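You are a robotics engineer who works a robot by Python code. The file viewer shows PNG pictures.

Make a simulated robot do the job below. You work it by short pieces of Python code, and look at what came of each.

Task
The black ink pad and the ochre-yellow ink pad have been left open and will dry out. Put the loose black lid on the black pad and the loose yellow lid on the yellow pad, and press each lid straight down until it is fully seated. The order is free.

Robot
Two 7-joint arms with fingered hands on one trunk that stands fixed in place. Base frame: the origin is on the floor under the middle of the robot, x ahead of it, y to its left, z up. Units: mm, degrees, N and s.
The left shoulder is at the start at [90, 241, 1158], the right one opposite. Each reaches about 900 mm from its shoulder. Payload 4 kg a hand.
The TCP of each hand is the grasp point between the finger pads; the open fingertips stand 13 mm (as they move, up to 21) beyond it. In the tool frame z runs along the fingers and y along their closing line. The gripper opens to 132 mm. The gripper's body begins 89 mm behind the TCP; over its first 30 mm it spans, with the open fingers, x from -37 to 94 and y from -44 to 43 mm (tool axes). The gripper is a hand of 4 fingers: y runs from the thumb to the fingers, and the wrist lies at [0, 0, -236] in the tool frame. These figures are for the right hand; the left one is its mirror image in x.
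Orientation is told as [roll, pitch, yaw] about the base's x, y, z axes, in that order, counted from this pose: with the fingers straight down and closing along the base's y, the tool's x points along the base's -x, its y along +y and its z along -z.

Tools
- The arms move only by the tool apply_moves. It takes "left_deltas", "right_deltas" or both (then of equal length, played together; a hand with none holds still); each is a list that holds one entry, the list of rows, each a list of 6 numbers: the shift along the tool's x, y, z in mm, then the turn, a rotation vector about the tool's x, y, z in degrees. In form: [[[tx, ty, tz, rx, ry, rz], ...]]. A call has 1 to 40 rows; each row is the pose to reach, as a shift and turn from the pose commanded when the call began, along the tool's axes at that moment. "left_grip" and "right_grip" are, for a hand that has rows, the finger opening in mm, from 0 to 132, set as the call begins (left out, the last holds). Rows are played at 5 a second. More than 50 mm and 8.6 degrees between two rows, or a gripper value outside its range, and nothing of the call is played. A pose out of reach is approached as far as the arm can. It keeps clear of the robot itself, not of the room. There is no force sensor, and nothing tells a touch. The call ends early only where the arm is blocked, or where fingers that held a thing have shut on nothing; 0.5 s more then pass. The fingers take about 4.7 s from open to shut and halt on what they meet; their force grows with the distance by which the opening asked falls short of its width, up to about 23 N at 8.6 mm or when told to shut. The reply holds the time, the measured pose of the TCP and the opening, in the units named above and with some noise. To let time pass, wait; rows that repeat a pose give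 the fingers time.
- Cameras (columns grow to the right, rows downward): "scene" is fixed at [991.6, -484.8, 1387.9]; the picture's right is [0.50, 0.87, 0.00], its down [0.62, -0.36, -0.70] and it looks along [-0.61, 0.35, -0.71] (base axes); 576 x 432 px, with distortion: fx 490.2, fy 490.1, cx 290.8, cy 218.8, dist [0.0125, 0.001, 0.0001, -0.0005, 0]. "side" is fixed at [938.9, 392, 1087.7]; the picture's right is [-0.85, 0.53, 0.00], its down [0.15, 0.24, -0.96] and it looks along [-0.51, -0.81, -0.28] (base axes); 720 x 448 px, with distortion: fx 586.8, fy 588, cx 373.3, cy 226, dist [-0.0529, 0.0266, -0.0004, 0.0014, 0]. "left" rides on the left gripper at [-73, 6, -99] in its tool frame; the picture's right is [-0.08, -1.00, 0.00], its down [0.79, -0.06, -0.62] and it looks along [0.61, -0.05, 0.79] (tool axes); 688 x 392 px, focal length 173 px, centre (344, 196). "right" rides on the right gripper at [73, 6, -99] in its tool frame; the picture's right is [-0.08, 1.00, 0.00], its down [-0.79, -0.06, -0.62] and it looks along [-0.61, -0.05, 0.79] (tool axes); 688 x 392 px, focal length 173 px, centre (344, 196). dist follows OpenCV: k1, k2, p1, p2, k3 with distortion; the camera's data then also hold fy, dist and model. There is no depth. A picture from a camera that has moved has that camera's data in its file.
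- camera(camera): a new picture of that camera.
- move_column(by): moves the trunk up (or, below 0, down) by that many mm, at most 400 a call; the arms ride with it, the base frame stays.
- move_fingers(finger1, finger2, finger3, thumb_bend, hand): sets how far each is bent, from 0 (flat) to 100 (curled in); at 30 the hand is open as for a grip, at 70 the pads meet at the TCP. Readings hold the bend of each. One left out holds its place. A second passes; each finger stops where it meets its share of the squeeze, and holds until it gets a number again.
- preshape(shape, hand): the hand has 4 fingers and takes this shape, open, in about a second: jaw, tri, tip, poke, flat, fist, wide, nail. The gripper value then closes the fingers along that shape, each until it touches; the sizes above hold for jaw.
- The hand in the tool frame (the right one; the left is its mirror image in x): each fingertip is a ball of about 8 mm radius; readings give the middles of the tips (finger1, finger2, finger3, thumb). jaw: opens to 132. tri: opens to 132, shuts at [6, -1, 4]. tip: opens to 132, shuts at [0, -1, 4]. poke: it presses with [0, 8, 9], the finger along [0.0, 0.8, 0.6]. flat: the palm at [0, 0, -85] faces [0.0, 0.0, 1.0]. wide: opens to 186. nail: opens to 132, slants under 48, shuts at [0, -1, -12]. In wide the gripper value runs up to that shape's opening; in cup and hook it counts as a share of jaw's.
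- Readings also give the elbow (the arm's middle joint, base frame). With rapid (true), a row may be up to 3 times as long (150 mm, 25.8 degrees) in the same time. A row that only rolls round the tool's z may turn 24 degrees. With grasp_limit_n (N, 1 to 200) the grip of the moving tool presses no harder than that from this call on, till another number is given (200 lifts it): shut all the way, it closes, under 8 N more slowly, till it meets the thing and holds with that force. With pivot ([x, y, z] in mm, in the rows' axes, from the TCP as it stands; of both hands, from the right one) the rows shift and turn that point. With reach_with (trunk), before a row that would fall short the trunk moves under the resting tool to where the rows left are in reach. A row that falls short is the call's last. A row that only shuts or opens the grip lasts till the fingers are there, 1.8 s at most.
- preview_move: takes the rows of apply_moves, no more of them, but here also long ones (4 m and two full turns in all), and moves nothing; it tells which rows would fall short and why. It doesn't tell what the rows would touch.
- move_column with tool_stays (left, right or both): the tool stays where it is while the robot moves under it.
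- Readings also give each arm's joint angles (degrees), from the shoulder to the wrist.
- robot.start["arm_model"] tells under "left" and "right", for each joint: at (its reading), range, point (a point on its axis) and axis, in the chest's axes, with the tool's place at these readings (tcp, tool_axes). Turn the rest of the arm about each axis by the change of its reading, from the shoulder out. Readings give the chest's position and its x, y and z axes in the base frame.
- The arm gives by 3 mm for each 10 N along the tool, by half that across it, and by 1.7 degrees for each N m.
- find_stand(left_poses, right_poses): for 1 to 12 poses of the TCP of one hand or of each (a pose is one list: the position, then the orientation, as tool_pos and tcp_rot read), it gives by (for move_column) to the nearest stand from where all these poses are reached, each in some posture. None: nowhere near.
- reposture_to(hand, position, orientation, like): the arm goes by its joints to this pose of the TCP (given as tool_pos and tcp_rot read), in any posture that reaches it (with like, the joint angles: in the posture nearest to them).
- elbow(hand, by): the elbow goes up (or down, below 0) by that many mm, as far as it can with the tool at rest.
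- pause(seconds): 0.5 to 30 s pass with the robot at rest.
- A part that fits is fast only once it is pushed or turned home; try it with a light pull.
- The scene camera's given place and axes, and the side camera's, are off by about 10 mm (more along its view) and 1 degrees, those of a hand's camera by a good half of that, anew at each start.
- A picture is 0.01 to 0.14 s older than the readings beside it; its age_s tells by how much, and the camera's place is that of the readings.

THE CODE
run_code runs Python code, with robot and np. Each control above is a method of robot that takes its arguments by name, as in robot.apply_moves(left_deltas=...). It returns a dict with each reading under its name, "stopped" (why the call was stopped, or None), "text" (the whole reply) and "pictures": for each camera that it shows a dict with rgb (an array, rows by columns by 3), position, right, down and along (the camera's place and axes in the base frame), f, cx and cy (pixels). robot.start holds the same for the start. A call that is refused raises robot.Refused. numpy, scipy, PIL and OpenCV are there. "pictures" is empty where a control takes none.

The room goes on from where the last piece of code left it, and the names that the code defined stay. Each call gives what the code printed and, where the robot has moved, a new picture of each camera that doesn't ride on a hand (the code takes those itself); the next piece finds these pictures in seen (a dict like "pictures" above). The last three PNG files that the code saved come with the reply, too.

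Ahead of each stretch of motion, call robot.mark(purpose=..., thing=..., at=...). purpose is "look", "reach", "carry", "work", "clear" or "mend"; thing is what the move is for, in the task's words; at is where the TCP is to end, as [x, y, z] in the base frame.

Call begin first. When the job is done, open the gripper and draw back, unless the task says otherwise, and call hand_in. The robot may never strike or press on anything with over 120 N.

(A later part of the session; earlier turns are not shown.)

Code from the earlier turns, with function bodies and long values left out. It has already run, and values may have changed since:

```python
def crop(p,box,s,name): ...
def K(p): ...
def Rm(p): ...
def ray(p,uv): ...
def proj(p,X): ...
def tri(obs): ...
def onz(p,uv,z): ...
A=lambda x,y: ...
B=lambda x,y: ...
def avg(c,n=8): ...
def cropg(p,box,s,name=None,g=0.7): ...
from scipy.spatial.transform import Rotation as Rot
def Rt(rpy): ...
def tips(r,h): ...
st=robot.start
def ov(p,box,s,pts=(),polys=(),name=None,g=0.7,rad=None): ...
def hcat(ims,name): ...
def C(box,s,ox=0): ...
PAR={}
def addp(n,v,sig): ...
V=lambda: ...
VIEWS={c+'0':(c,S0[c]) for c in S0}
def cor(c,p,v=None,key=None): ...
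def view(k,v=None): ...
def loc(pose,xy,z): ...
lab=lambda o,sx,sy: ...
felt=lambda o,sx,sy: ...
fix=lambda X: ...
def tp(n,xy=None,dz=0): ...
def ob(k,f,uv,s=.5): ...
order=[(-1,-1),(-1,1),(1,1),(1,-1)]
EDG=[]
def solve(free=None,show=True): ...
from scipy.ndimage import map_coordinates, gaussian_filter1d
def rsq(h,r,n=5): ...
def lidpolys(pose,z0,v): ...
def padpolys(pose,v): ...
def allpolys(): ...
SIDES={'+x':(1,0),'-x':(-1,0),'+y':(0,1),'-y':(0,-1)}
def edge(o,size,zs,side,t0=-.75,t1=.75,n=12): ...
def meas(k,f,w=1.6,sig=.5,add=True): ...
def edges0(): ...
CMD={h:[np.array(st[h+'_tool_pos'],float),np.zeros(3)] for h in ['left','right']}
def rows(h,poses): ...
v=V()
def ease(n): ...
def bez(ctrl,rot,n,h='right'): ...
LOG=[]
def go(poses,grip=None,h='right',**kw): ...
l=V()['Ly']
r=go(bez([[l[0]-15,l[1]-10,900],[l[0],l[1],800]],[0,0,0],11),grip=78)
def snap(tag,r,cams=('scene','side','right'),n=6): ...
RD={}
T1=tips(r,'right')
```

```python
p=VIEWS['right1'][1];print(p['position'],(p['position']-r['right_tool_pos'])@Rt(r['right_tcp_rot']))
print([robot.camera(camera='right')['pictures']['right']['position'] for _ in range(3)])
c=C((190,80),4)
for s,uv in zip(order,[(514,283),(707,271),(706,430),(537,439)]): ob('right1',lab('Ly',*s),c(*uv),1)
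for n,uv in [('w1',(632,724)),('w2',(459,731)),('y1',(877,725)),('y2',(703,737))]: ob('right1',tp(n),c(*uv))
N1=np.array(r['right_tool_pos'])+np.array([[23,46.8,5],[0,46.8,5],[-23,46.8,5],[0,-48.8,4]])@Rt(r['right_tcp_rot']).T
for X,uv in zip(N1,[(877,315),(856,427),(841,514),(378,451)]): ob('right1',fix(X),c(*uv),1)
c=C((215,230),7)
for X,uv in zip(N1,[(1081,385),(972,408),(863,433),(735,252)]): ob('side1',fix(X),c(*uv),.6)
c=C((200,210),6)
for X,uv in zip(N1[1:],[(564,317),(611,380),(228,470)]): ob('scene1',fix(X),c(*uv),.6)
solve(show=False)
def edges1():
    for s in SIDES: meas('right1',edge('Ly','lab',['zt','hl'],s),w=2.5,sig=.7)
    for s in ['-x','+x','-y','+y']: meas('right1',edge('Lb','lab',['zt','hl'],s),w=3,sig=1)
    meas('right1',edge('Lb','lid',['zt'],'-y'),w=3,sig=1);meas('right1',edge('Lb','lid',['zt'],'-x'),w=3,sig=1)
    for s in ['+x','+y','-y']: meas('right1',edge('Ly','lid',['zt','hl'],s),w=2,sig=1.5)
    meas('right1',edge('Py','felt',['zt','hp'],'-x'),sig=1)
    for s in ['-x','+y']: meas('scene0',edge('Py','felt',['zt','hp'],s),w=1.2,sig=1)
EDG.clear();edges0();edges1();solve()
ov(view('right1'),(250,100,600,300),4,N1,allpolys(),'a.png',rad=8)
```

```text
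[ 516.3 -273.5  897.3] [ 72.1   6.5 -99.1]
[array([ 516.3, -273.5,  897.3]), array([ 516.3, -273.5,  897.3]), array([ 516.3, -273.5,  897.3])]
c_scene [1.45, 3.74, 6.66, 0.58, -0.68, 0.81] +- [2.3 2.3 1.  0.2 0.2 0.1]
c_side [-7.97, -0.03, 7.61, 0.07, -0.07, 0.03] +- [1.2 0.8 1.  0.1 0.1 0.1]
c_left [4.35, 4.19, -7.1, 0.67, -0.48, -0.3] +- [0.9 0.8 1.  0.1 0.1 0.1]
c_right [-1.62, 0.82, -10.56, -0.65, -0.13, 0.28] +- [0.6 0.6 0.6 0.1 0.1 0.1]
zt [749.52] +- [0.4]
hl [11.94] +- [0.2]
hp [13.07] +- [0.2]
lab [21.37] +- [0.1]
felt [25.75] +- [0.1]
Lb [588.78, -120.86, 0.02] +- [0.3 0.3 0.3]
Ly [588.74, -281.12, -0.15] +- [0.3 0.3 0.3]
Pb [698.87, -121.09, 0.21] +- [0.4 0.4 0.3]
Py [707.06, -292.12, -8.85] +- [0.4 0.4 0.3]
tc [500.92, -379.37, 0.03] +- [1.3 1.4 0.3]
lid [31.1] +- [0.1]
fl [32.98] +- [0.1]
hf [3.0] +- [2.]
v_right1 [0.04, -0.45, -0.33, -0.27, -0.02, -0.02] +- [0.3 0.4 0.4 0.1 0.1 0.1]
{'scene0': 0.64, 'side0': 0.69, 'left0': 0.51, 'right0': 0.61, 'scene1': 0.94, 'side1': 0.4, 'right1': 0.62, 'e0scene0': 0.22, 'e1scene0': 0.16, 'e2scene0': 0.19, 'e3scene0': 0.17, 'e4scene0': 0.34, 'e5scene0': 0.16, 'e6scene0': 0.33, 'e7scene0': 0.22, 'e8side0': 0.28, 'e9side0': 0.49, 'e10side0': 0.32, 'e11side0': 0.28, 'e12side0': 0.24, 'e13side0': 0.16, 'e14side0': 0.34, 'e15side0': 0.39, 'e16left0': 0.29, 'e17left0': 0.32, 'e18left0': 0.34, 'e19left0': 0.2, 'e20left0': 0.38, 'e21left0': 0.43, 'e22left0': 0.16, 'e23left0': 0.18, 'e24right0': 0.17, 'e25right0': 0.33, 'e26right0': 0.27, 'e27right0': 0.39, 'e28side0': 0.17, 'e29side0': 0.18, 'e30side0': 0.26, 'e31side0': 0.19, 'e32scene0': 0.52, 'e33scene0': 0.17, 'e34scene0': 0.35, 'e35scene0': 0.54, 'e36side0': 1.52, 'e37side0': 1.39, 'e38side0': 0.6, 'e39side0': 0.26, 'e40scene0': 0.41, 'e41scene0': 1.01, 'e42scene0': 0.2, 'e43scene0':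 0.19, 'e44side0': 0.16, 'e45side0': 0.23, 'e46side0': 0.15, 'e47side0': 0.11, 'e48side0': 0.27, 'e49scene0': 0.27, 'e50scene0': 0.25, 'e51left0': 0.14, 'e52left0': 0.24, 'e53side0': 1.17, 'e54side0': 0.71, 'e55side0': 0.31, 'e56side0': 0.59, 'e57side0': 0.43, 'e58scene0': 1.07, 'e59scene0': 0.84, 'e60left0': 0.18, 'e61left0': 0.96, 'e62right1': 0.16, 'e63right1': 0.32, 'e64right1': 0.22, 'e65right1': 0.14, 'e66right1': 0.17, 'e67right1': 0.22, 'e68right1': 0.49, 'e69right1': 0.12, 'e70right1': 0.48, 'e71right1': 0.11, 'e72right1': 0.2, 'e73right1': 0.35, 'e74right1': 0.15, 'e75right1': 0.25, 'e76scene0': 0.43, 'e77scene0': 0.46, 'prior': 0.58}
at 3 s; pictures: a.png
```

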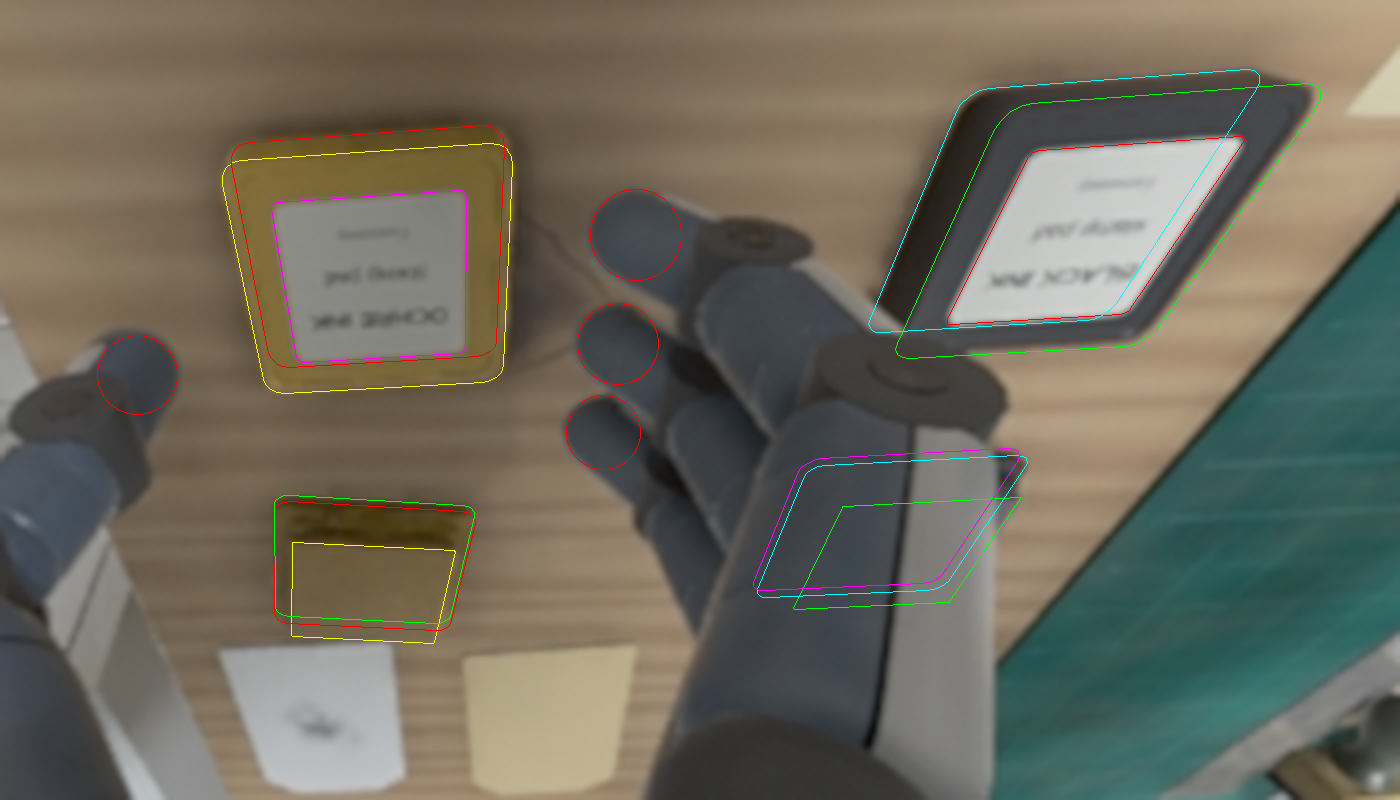

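```python
CMD['right'][0]=np.array([588.4,-280.3,798.3])
robot.mark(purpose='reach',thing='yellow lid',at=[588.7,-281.1,763.2])
r=go(bez([[588.7,-281.1,763.2]],[0,0,-0.1],5))
r=go([tuple(CMD['right'])],grip=52,grasp_limit_n=12)
snap('2',r)
T=tips(r,'right')
ov(view('right2'),(220,90,500,330),4,T,allpolys(),'a.png',rad=8)
ov(view('side2'),(215,250,400,345),7,T,allpolys(),'b.png',rad=8)
ov(view('scene2'),(215,240,335,390),6,T,allpolys(),'c.png',rad=8)
```

```text
t 4.1 stopped None cmd [ 588.7 -281.1  763.2] [ 0.   0.  -0.1] | pos [589.3, -282.0, 764.1] [0.2, 0.0, 0.0] w 77.8 
 tips [[23.7, 47.3, 5.4], [-0.4, 46.2, 4.7], [-23.3, 46.7, 4.9], [-0.6, -49.1, 3.7]] bend [46.0, 46.0, 46.0, 47.0]
t 5.3 stopped None cmd [ 588.7 -281.1  763.2] [ 0.   0.  -0.1] | pos [588.9, -280.8, 763.8] [0.3, 0.0, 0.1] w 58.1 
 tips [[22.5, 37.6, 5.5], [0.0, 37.0, 5.9], [-23.7, 36.9, 5.1], [-0.4, -39.2, 3.9]] bend [52.0, 52.0, 52.0, 53.0]
at 5 s; pictures: scene, side, a.png, b.png, c.png
```

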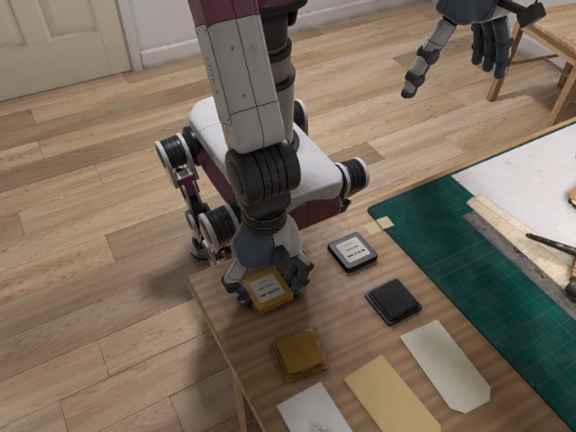

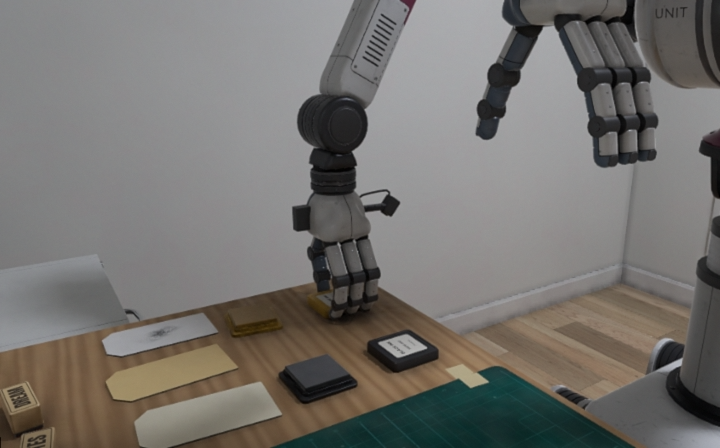

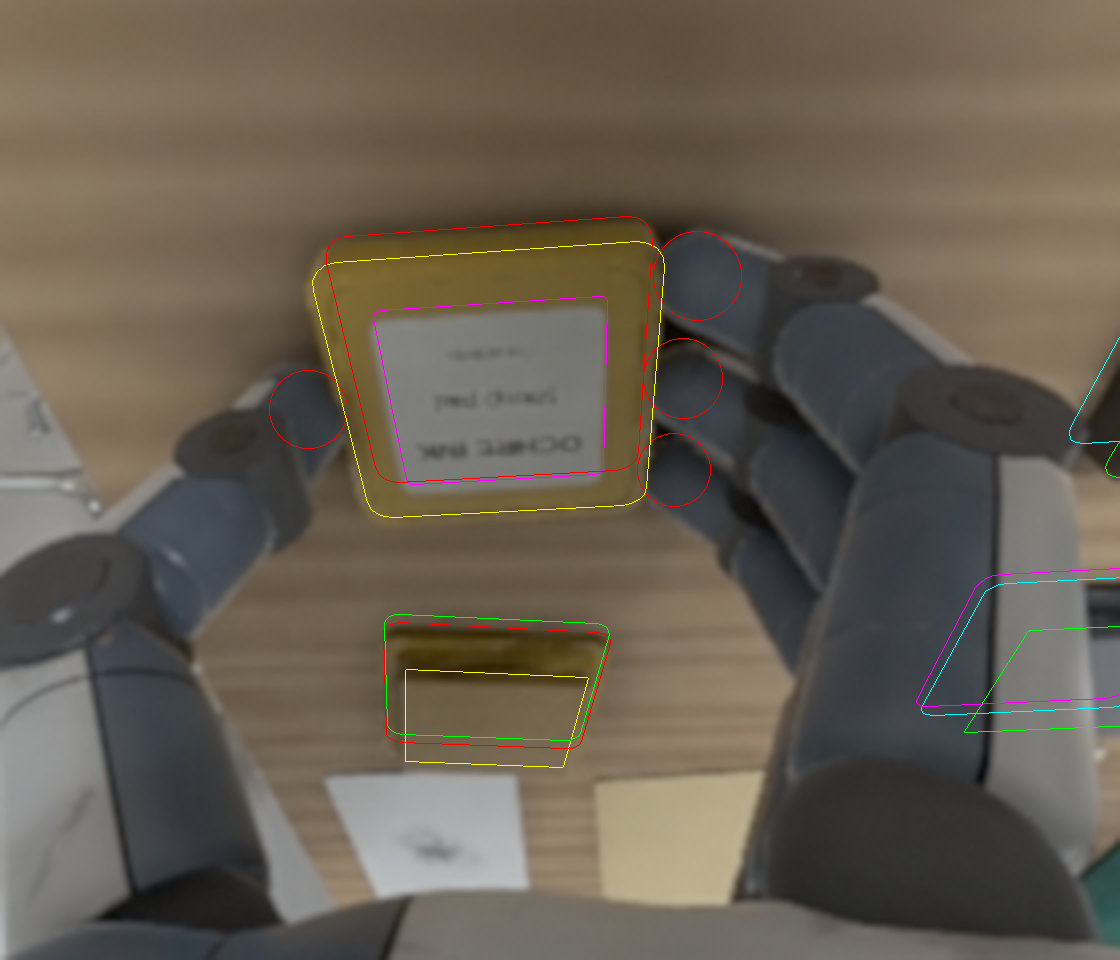

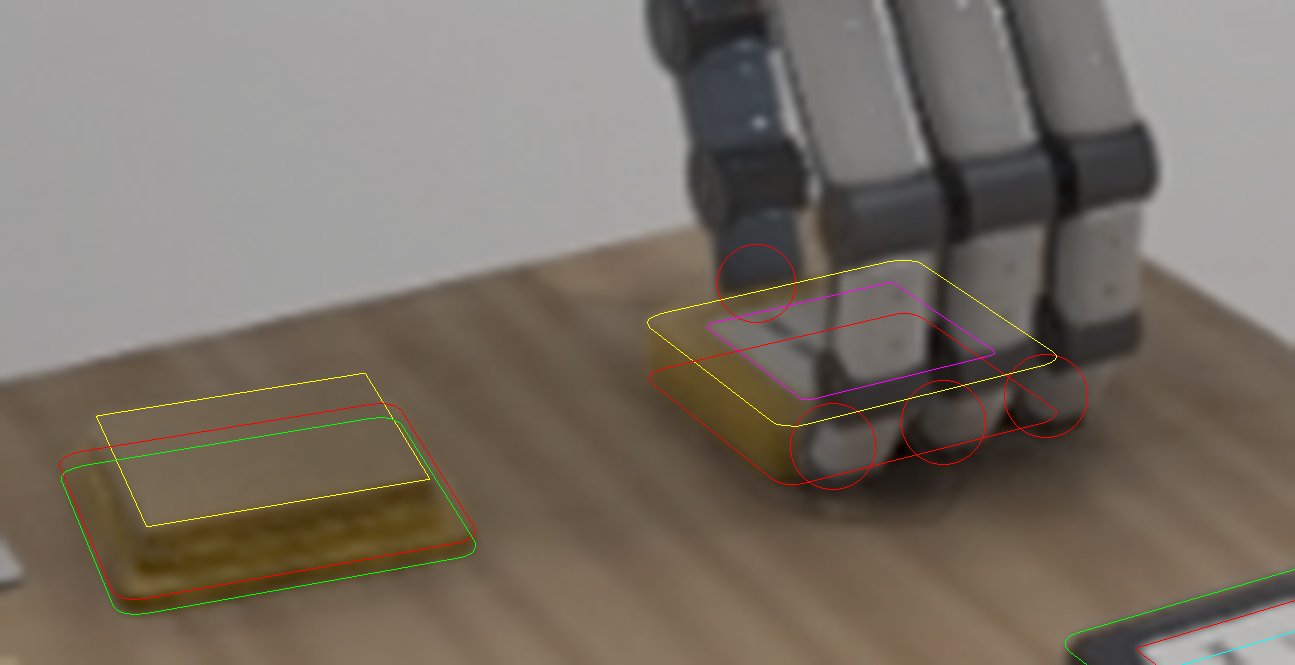

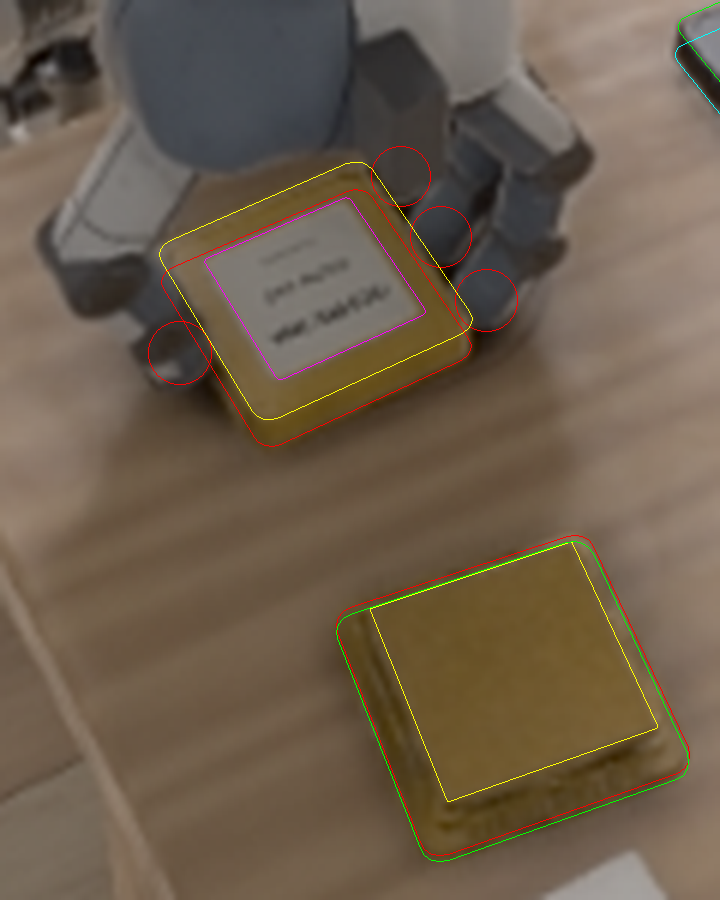

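```python
robot.mark(purpose='carry',thing='yellow lid',at=[707.,-292.,768.])
r=go(bez([[588.7,-281.1,820],[707,-292,825],[707,-292,782]],[0,0,-8.8],12))
snap('3',r)
T=tips(r,'right');v=V()
pl=lidpolys(v['Py'],768,v)+padpolys(v['Py'],v)
ov(view('right3'),(220,90,500,330),4,T,pl,'a.png',rad=8)
hcat([ov(view('side3'),(205,265,305,345),7,T,pl,rad=8),cropg(view('side3'),(205,265,305,345),7)],'b.png')
hcat([ov(view('scene3'),(250,300,350,395),7,T,pl,rad=8),cropg(view('scene3'),(250,300,350,395),7)],'c.png')
```

```text
t 8.1 stopped None cmd [ 707. -292.  782.] [ 0.   0.  -8.8] | pos [706.0, -292.5, 782.9] [-0.2, 0.3, -8.8] w 58.0 
 tips [[22.5, 37.6, 5.5], [0.0, 37.0, 5.9], [-23.7, 36.9, 5.1], [-0.4, -39.2, 3.9]] bend [52.0, 52.0, 52.0, 53.0]
at 8 s; pictures: scene, side, a.png, b.png, c.png
```

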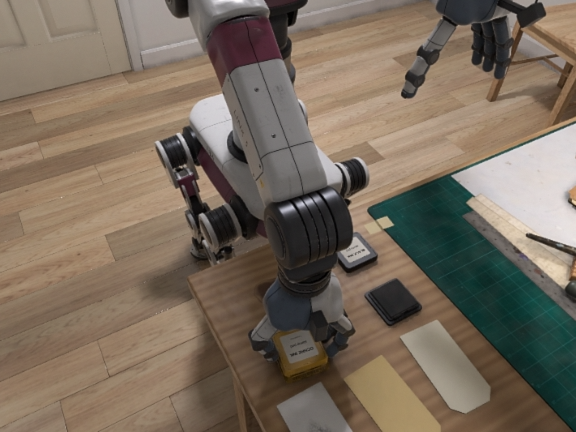

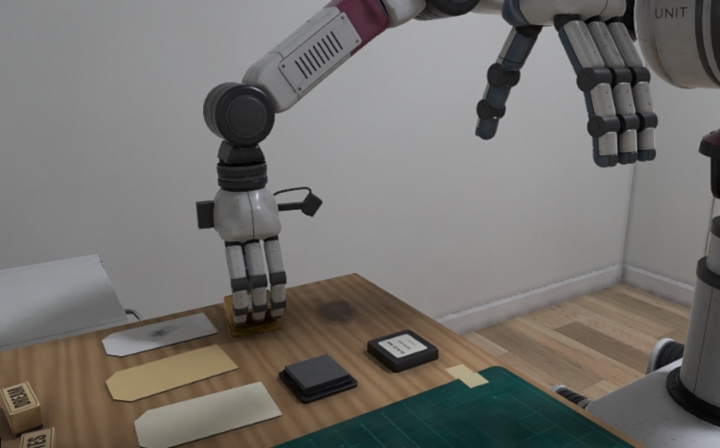

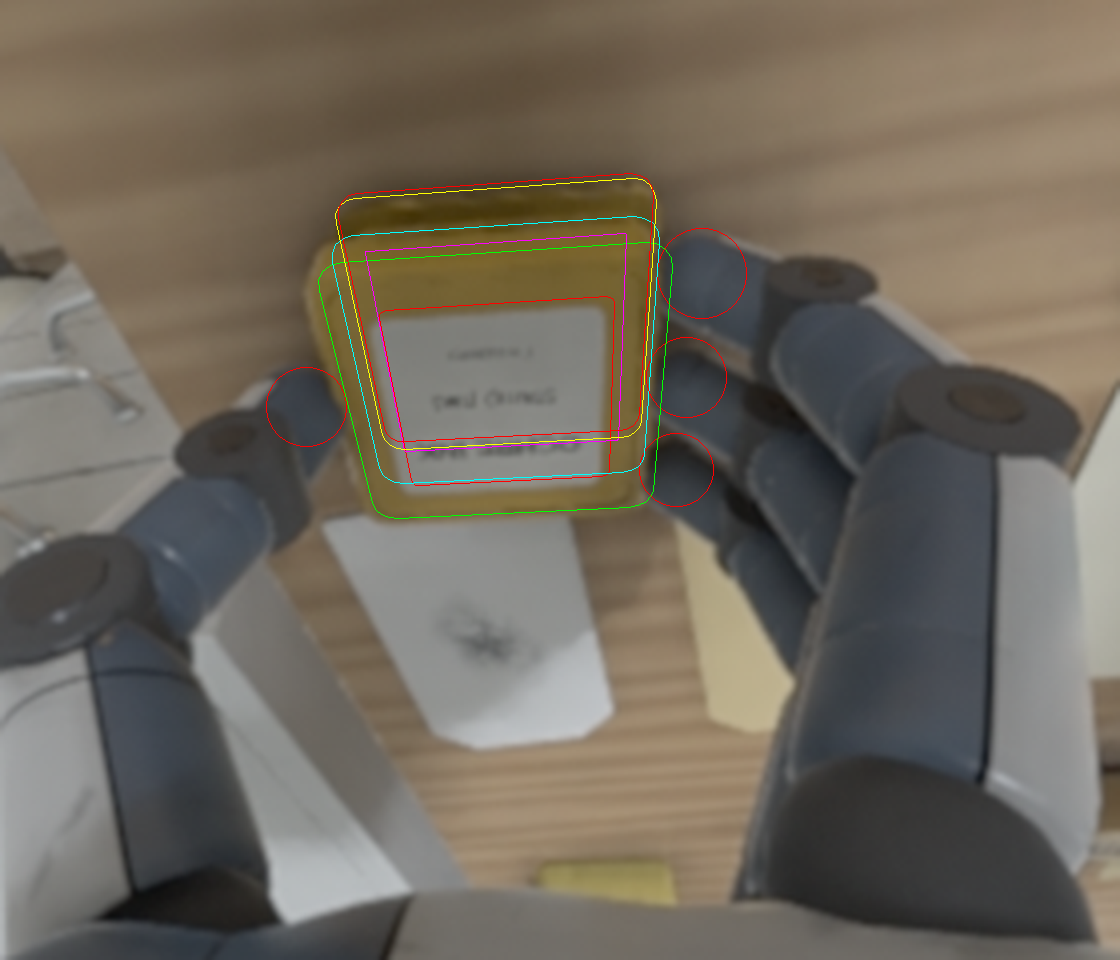

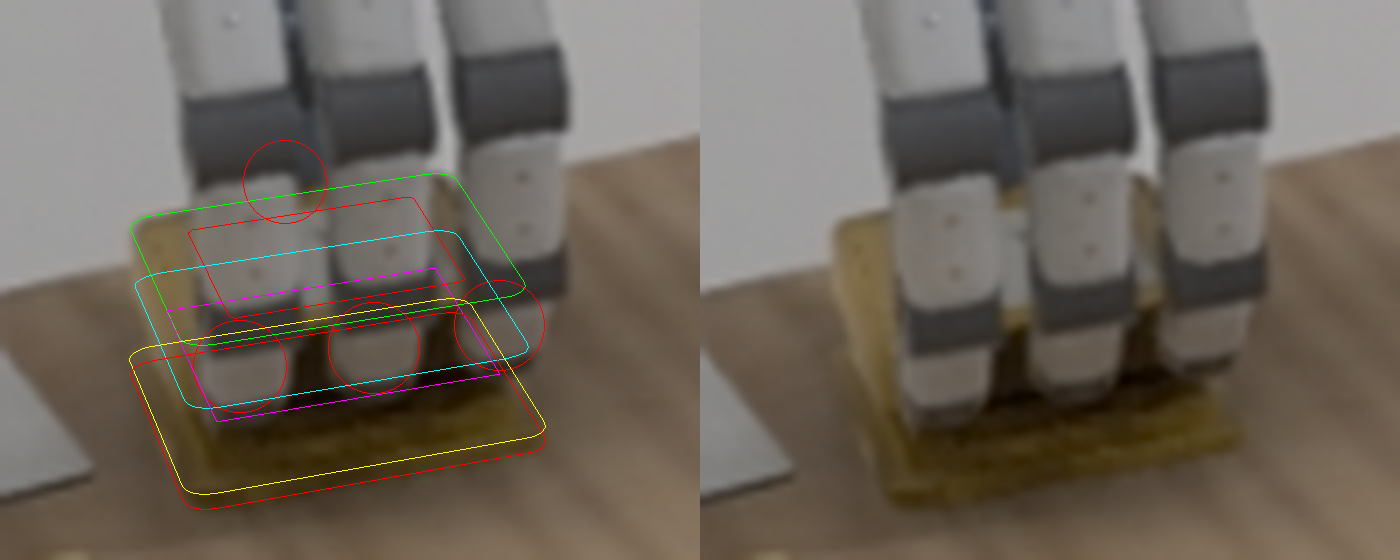

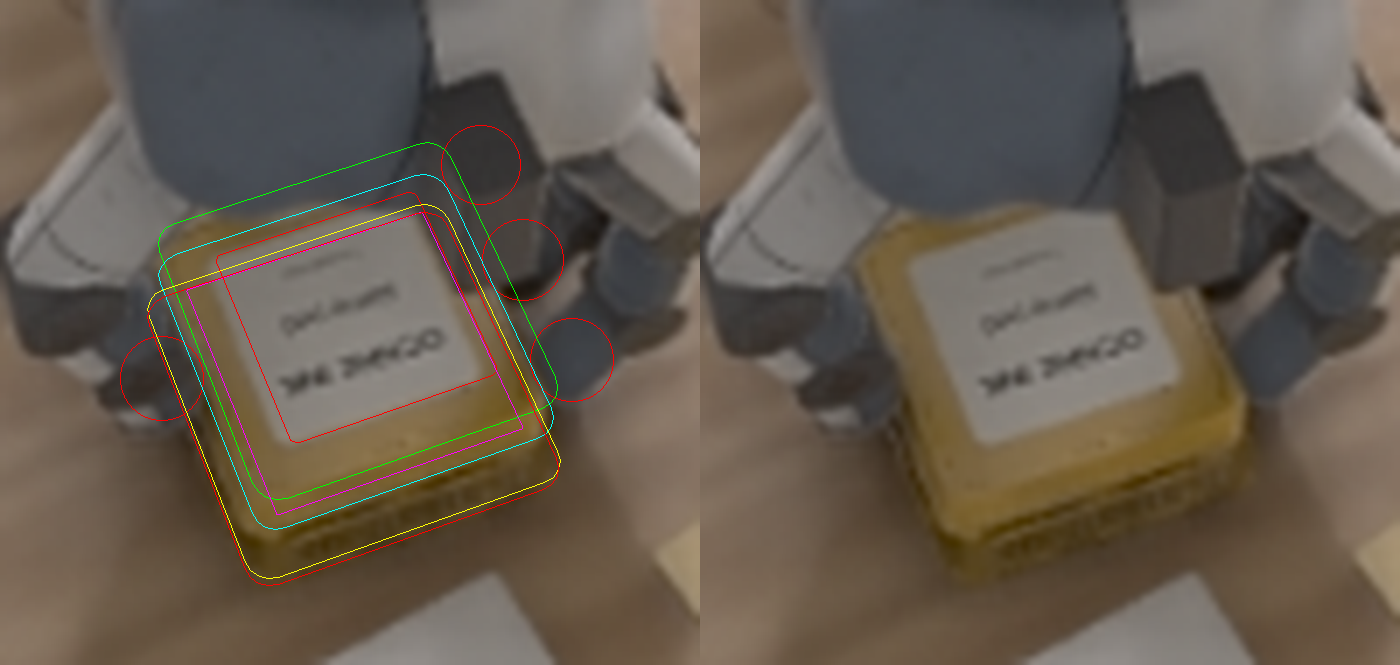

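```python
addp('v_right0',np.zeros(6),[.7,.7,.7,.15,.15,.15])
for k in ['1','2','3']: PAR['v_right'+k][2]=np.array([.7,.7,.7,.15,.15,.15])
def held(o,size,side,dz=0,t0=-.75,t1=.75,n=12):
    d=np.array(SIDES[side],float);t=np.array([abs(d[1]),abs(d[0])]);u=d+np.linspace(t0,t1,n)[:,None]*t
    return lambda v:v[o][:3]+np.c_[u*v[size][0],np.full(n,-dz*v['hl'][0])]@Rot.from_euler('xyz',v[o][3:],degrees=True).as_matrix().T
def heldc(o,sx,sy): return lambda v:v[o][:3]+Rot.from_euler('xyz',v[o][3:],degrees=True).apply([sx*v['lab'][0],sy*v['lab'][0],0])
def heldpolys(o):
    v=V();R=Rot.from_euler('xyz',v[o][3:],degrees=True)
    return [v[o][:3]+R.apply(q) for q in lidpolys([0,0,0],-v['hl'][0],v)]
def seg(a,b,t0=.1,t1=.9,n=10): return lambda v:tp(a)(v)+np.linspace(t0,t1,n)[:,None]*(tp(b)(v)-tp(a)(v))
addp('Hy2',[588.7,-281.5,761.5,0,0,0],[5,5,1,1,1,3]);addp('Hy3',[707,-294,780,0,0,-8.8],[5,5,3,1,1,3])
c=C((220,90),4)
for s,uv in zip(order,[(369,321),(605,305),(602,484),(403,494)]): ob('right2',heldc('Hy2',*s),c(*uv),1.5)
for s,uv in zip(order,[(368,321),(604,305),(601,484),(402,494)]): ob('right3',heldc('Hy3',*s),c(*uv),1.5)
for n,uv in [('w1',(517,774)),('w2',(324,777)),('y2',(594,784))]: ob('right2',tp(n),c(*uv))
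ob('right3',tp('w2'),c(322,522))
c=C((250,300),7,700)
for s,uv in [((-1,-1),(906,261)),((1,1),(1185,379)),((1,-1),(982,449))]: ob('scene3',heldc('Hy3',*s),c(*uv),1)
solve(['Hy2','Hy3','v_right2','v_right3'],show=False)
def edges23():
    for k,o in [('2','Hy2'),('3','Hy3')]:
        for s in SIDES:
            meas('right'+k,held(o,'lab',s),w=2,sig=.7)
            meas('scene'+k,held(o,'lab',s,t1=.2 if (k,s)==('3','-x') else .75,t0=0 if (k,s)==('3','+y') else -.75))
    meas('right2',edge('Py','felt',['zt','hp'],'-x'),w=2,sig=1)
    meas('right3',edge('Py','fl',['zt'],'-x'),w=2.5,sig=1.5)
    for k in ['scene0','side0','right1','right2']:
        meas(k,seg('w1','w2'),sig=.8);meas(k,seg('y1','y2',t0=.3),sig=.8)
edges23()
import io,contextlib
def qsolve(*a):
    b=io.StringIO()
    with contextlib.redirect_stdout(b): solve(*a)
    print('\n'.join(b.getvalue().split('\n')[:-2]))
qsolve()
v=V();pl=heldpolys('Hy3')+padpolys(v['Py'],v)
hcat([ov(view('right3'),(285,120,400,230),6,[],pl,g=.5),cropg(view('right3'),(285,120,400,230),6,g=.5)],'a.png')
hcat([ov(view('right2'),(300,230,390,300),8,[],padpolys(v['Py'],v),g=.5),cropg(view('right2'),(300,230,390,300),8,g=.5)],'b.png')
```

```text
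c_scene [2.45, 3.39, 6.48, 0.59, -0.61, 0.81] +- [2.1 2.2 1.  0.2 0.2 0.1]
c_side [-7.81, 0.34, 7.78, 0.04, -0.06, 0.07] +- [1.2 0.8 1.  0.1 0.1 0.1]
c_left [4.27, 4.05, -6.99, 0.71, -0.49, -0.29] +- [0.9 0.8 1.  0.1 0.1 0.1]
c_right [-1.96, 0.3, -9.7, -1.04, -0.22, 0.3] +- [0.5 0.6 0.6 0.2 0.1 0.1]
zt [749.55] +- [0.3]
hl [11.92] +- [0.2]
hp [12.95] +- [0.1]
lab [21.35] +- [0.]
felt [25.78] +- [0.1]
Lb [588.65, -120.81, 0.04] +- [0.3 0.3 0.3]
Ly [588.64, -281.07, -0.12] +- [0.3 0.3 0.3]
Pb [698.72, -120.98, 0.26] +- [0.4 0.4 0.3]
Py [706.96, -291.95, -8.78] +- [0.3 0.4 0.3]
tc [500.86, -379.38, 0.03] +- [1.3 1.4 0.3]
lid [31.12] +- [0.1]
fl [33.02] +- [0.1]
hf [3.0] +- [2.]
v_right1 [0.26, 0.4, -1.1, -0.04, 0.02, -0.03] +- [0.5 0.5 0.6 0.1 0.1 0.1]
v_right2 [-0.24, -0.29, 0.25, -0.15, -0.01, 0.04] +- [0.5 0.6 0.6 0.1 0.1 0.1]
v_right3 [-0.05, -1.0, 0.19, -0.1, 0.01, -0.03] +- [0.5 0.6 0.6 0.1 0.1 0.1]
v_right0 [-0.01, 0.84, 0.39, 0.36, -0.02, 0.04] +- [0.5 0.7 0.6 0.2 0.1 0.1]
Hy2 [588.41, -282.08, 761.57, -0.39, 0.27, -0.35] +- [0.4 0.3 0.4 0.6 0.4 0.4]
Hy3 [706.23, -294.15, 778.81, -0.44, 0.19, -9.06] +- [0.4 0.4 0.5 0.6 0.4 0.4]
at 8 s; pictures: a.png, b.png
```

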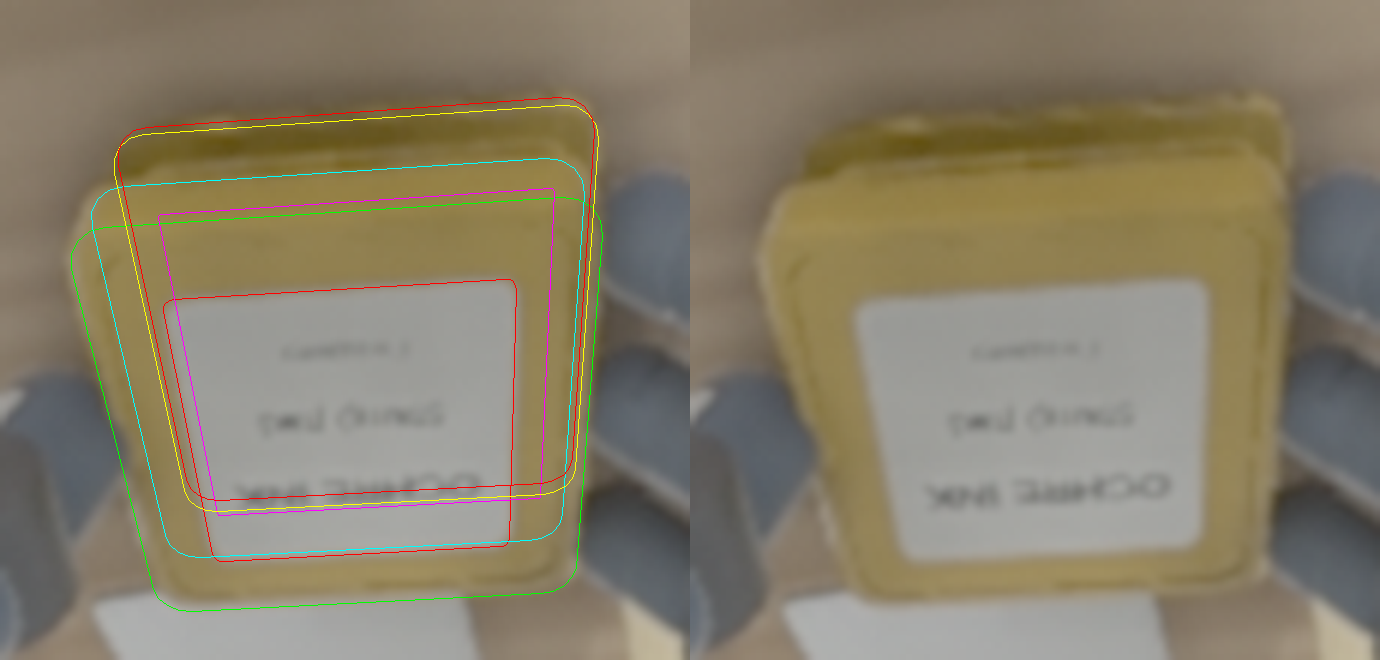

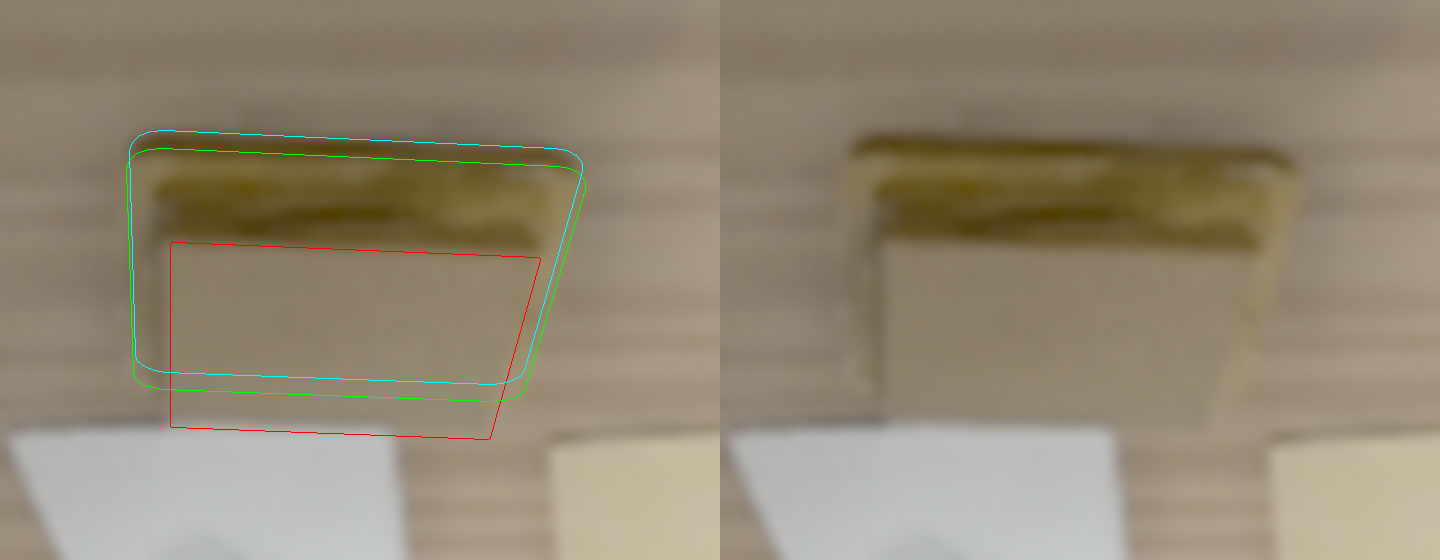

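```python
robot.mark(purpose='carry',thing='yellow lid',at=[707.6,-289.8,767.])
ro=[0,0,-8.6]
r=go([([707.4,-290.6,781],ro),([707.6,-289.8,779],ro)]+[([707.6,-289.8,z],ro) for z in [776,773,770.5,768.5,767]])
snap('4',r)
def fitheld(tag,o,init,cams=('scene','right'),pad='Py',w=2.5,sig=[5,5,4,3,3,3]):
    addp(o,init,sig); n0=len(EDG)
    for it in range(3):
        del EDG[n0:]
        for c in cams:
            for s in SIDES: meas(c+tag,held(o,'lab',s),w=(w*1.6 if c=='right' else w) if it==0 else 1.6,sig=.7 if c=='right' else .5)
        if it<2: solve([o],show=False)
    qsolve([o]+(['v_right'+tag] if 'right' in cams else []))
def show(tag,o,pad):
    v=V();pl=heldpolys(o)+padpolys(v[pad],v)[1:];X=[*v[pad][:2],760]
    for c,n,hw,s in [('right','a',62,6),('side','b',50,7),('scene','c',45,8)]:
        if c+tag not in VIEWS: continue
        cam=view(c+tag);u=proj(cam,X)[0].astype(int);box=(u[0]-hw,u[1]-hw,u[0]+hw,u[1]+hw)
        hcat([ov(cam,box,s,[],pl,g=.55),cropg(cam,box,s,g=.55)],n+'.png')
fitheld('4','Hy4',[707,-292,766,0,0,-8.8]);show('4','Hy4','Py')
```

```text
t 9.7 stopped None cmd [ 707.6 -289.8  767. ] [ 0.   0.  -8.6] | pos [708.1, -290.2, 769.2] [-0.1, 0.0, -8.7] w 57.9 
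 tips [[22.5, 37.6, 5.5], [0.0, 37.0, 5.9], [-23.7, 36.9, 5.1], [-0.4, -39.2, 3.9]] bend [52.0, 52.0, 52.0, 53.0]
Hy4 [707.55, -292.8, 767.31, -0.79, 0.1, -9.13] +- [0.2 0.2 0.5 0.8 0.5 0.4]
v_right4 [0.29, -0.08, -0.15, 0.0, -0.04, -0.01] +- [0.3 0.4 0.4 0.1 0.1 0.1]
at 10 s; pictures: scene, side, a.png, b.png, c.png
```

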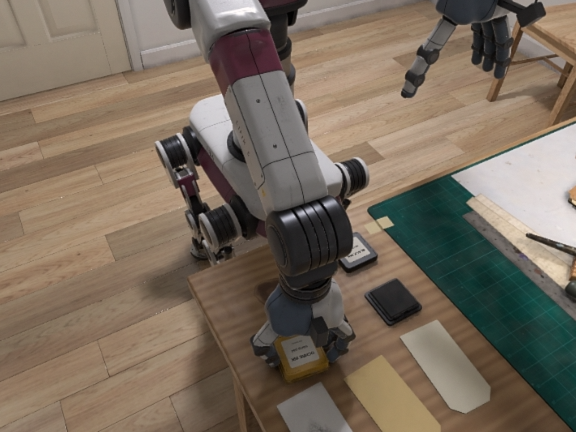

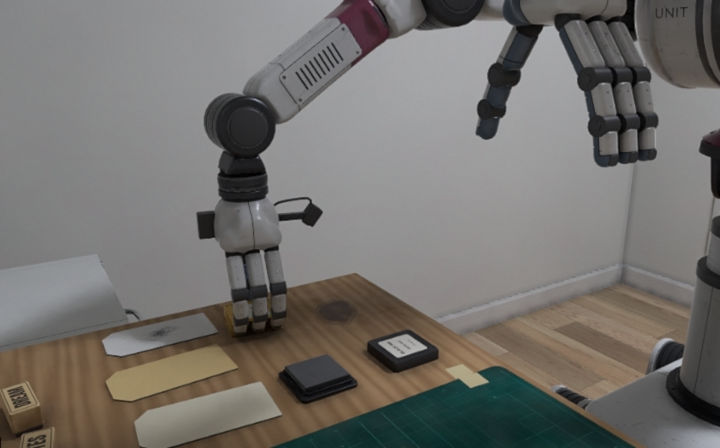

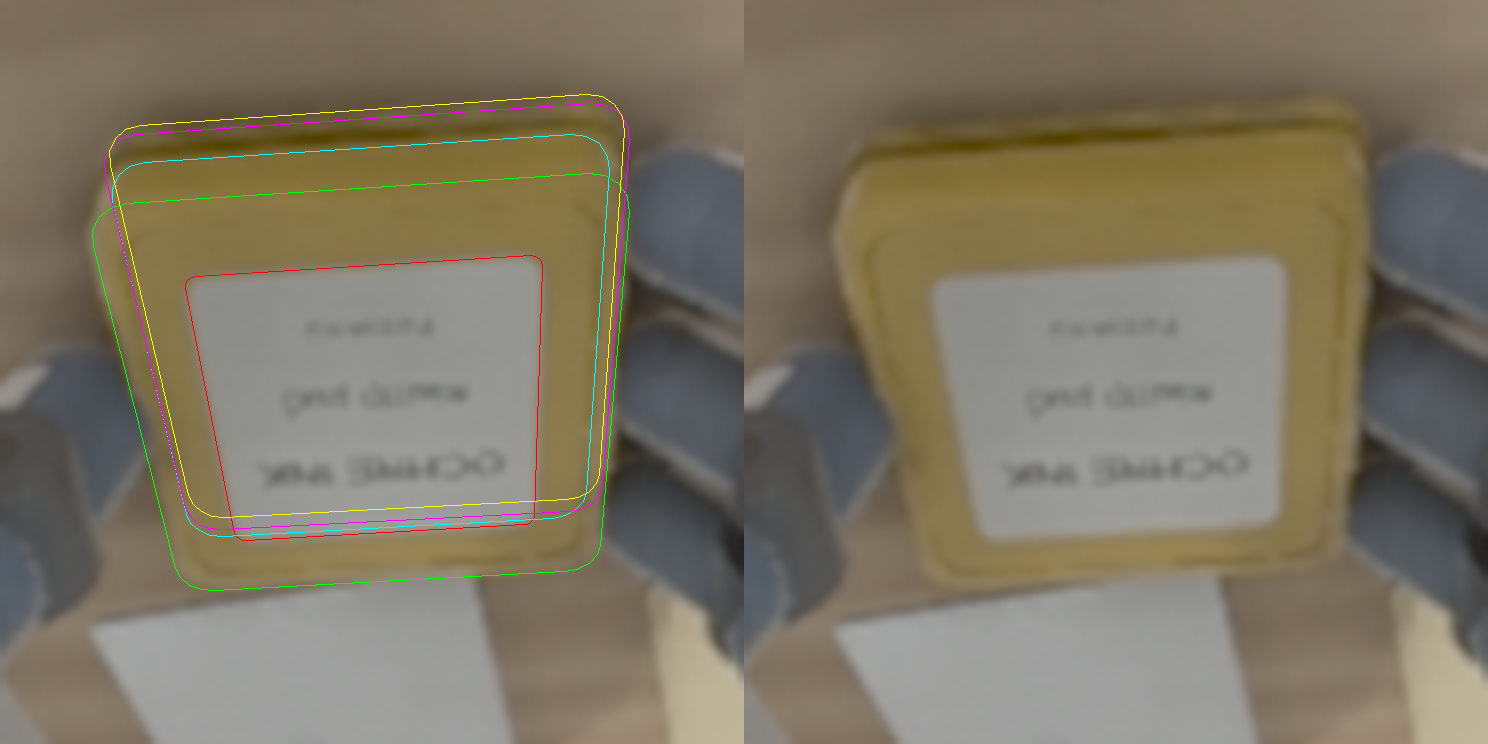

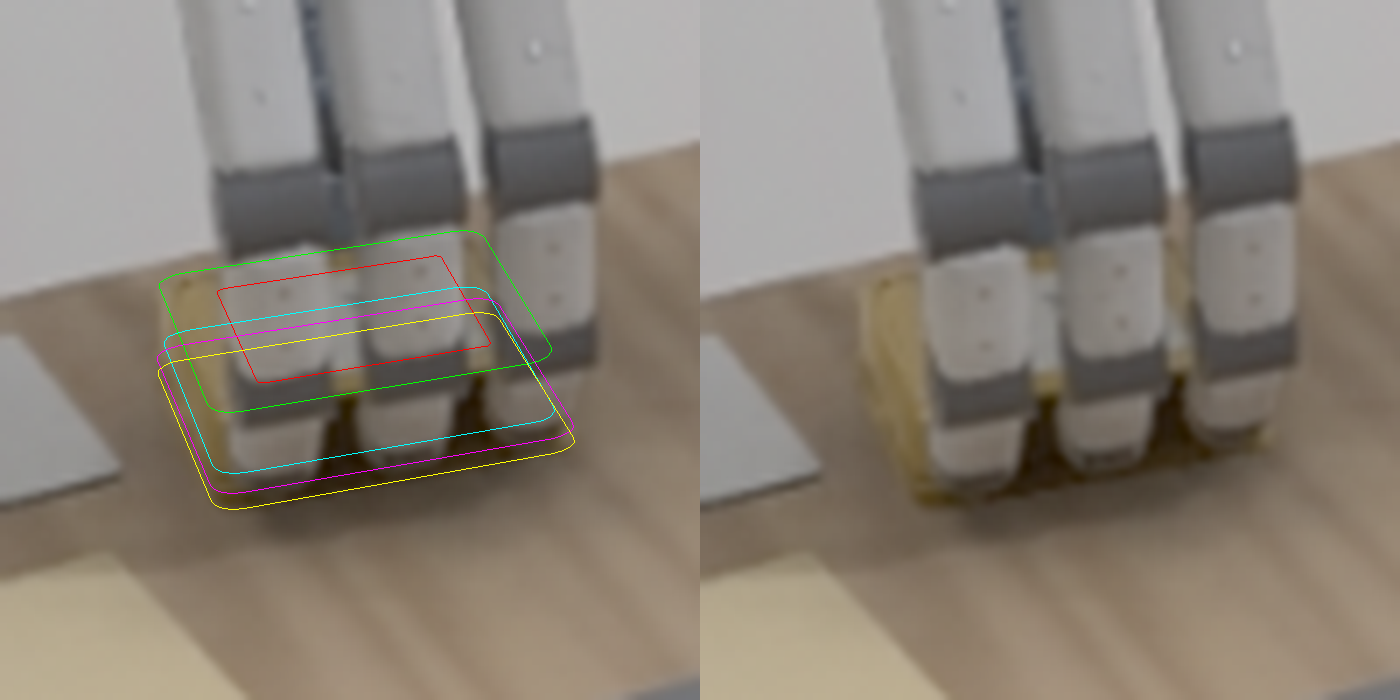

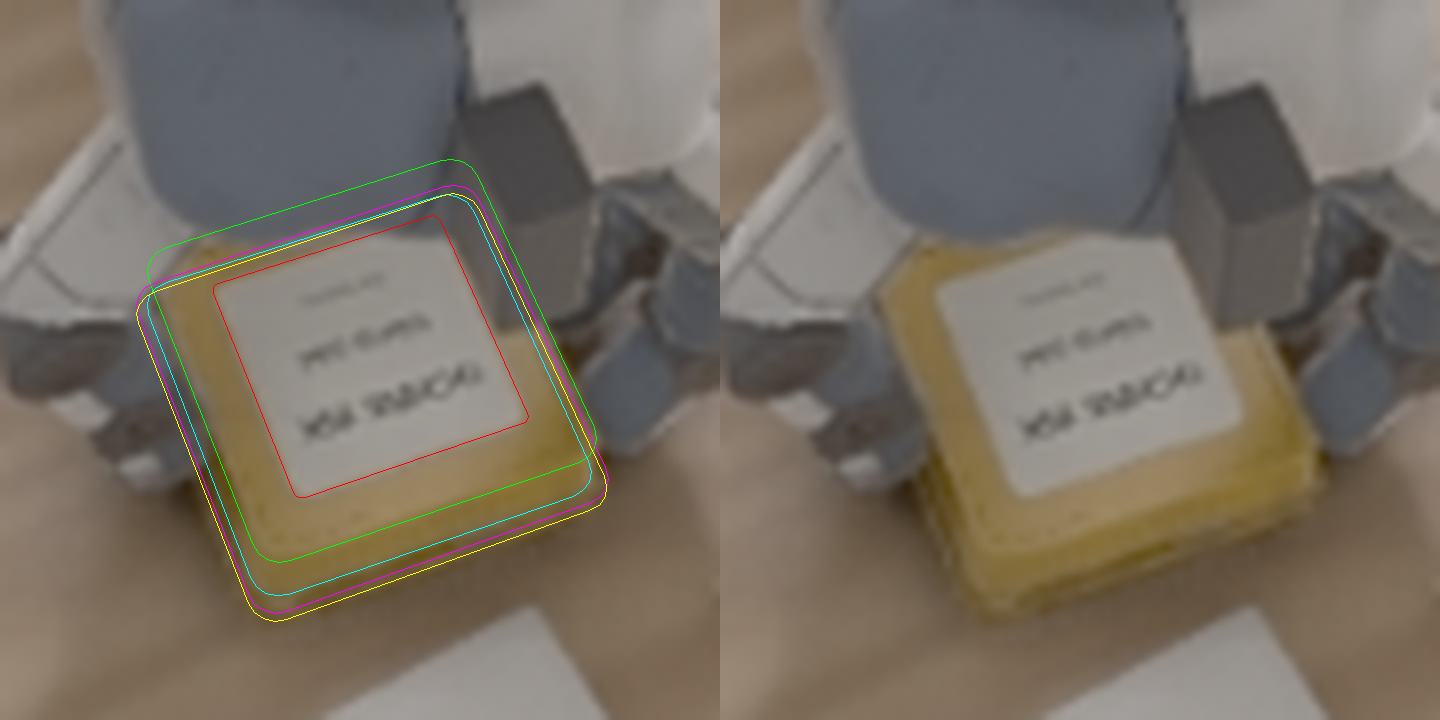

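```python
robot.mark(purpose='work',thing='yellow lid',at=[707.6,-289.8,766.])
r=go([([707.6,-289.8,z],ro) for z in [766.5,765.5,764,762.5,761,759.5,758.5]],grip=48,grasp_limit_n=22)
snap('5',r)
fitheld('5','Hy5',[707,-292,765,0,0,-8.8]);show('5','Hy5','Py')
```

```text
t 11.3 stopped None cmd [ 707.6 -289.8  758.5] [ 0.   0.  -8.6] | pos [707.4, -291.1, 767.3] [0.0, -0.1, -8.7] w 57.1 
 tips [[22.5, 37.6, 5.5], [0.0, 37.0, 5.9], [-23.7, 36.9, 5.1], [-0.6, -38.3, 3.2]] bend [53.0, 53.0, 53.0, 53.0]
Hy5 [707.29, -292.3, 765.26, -0.71, 0.29, -9.2] +- [0.2 0.2 0.5 0.8 0.5 0.4]
v_right5 [-0.1, -0.23, -0.33, -0.02, 0.01, 0.0] +- [0.3 0.4 0.4 0.1 0.1 0.1]
at 11 s; pictures: scene, side, a.png, b.png, c.png
```

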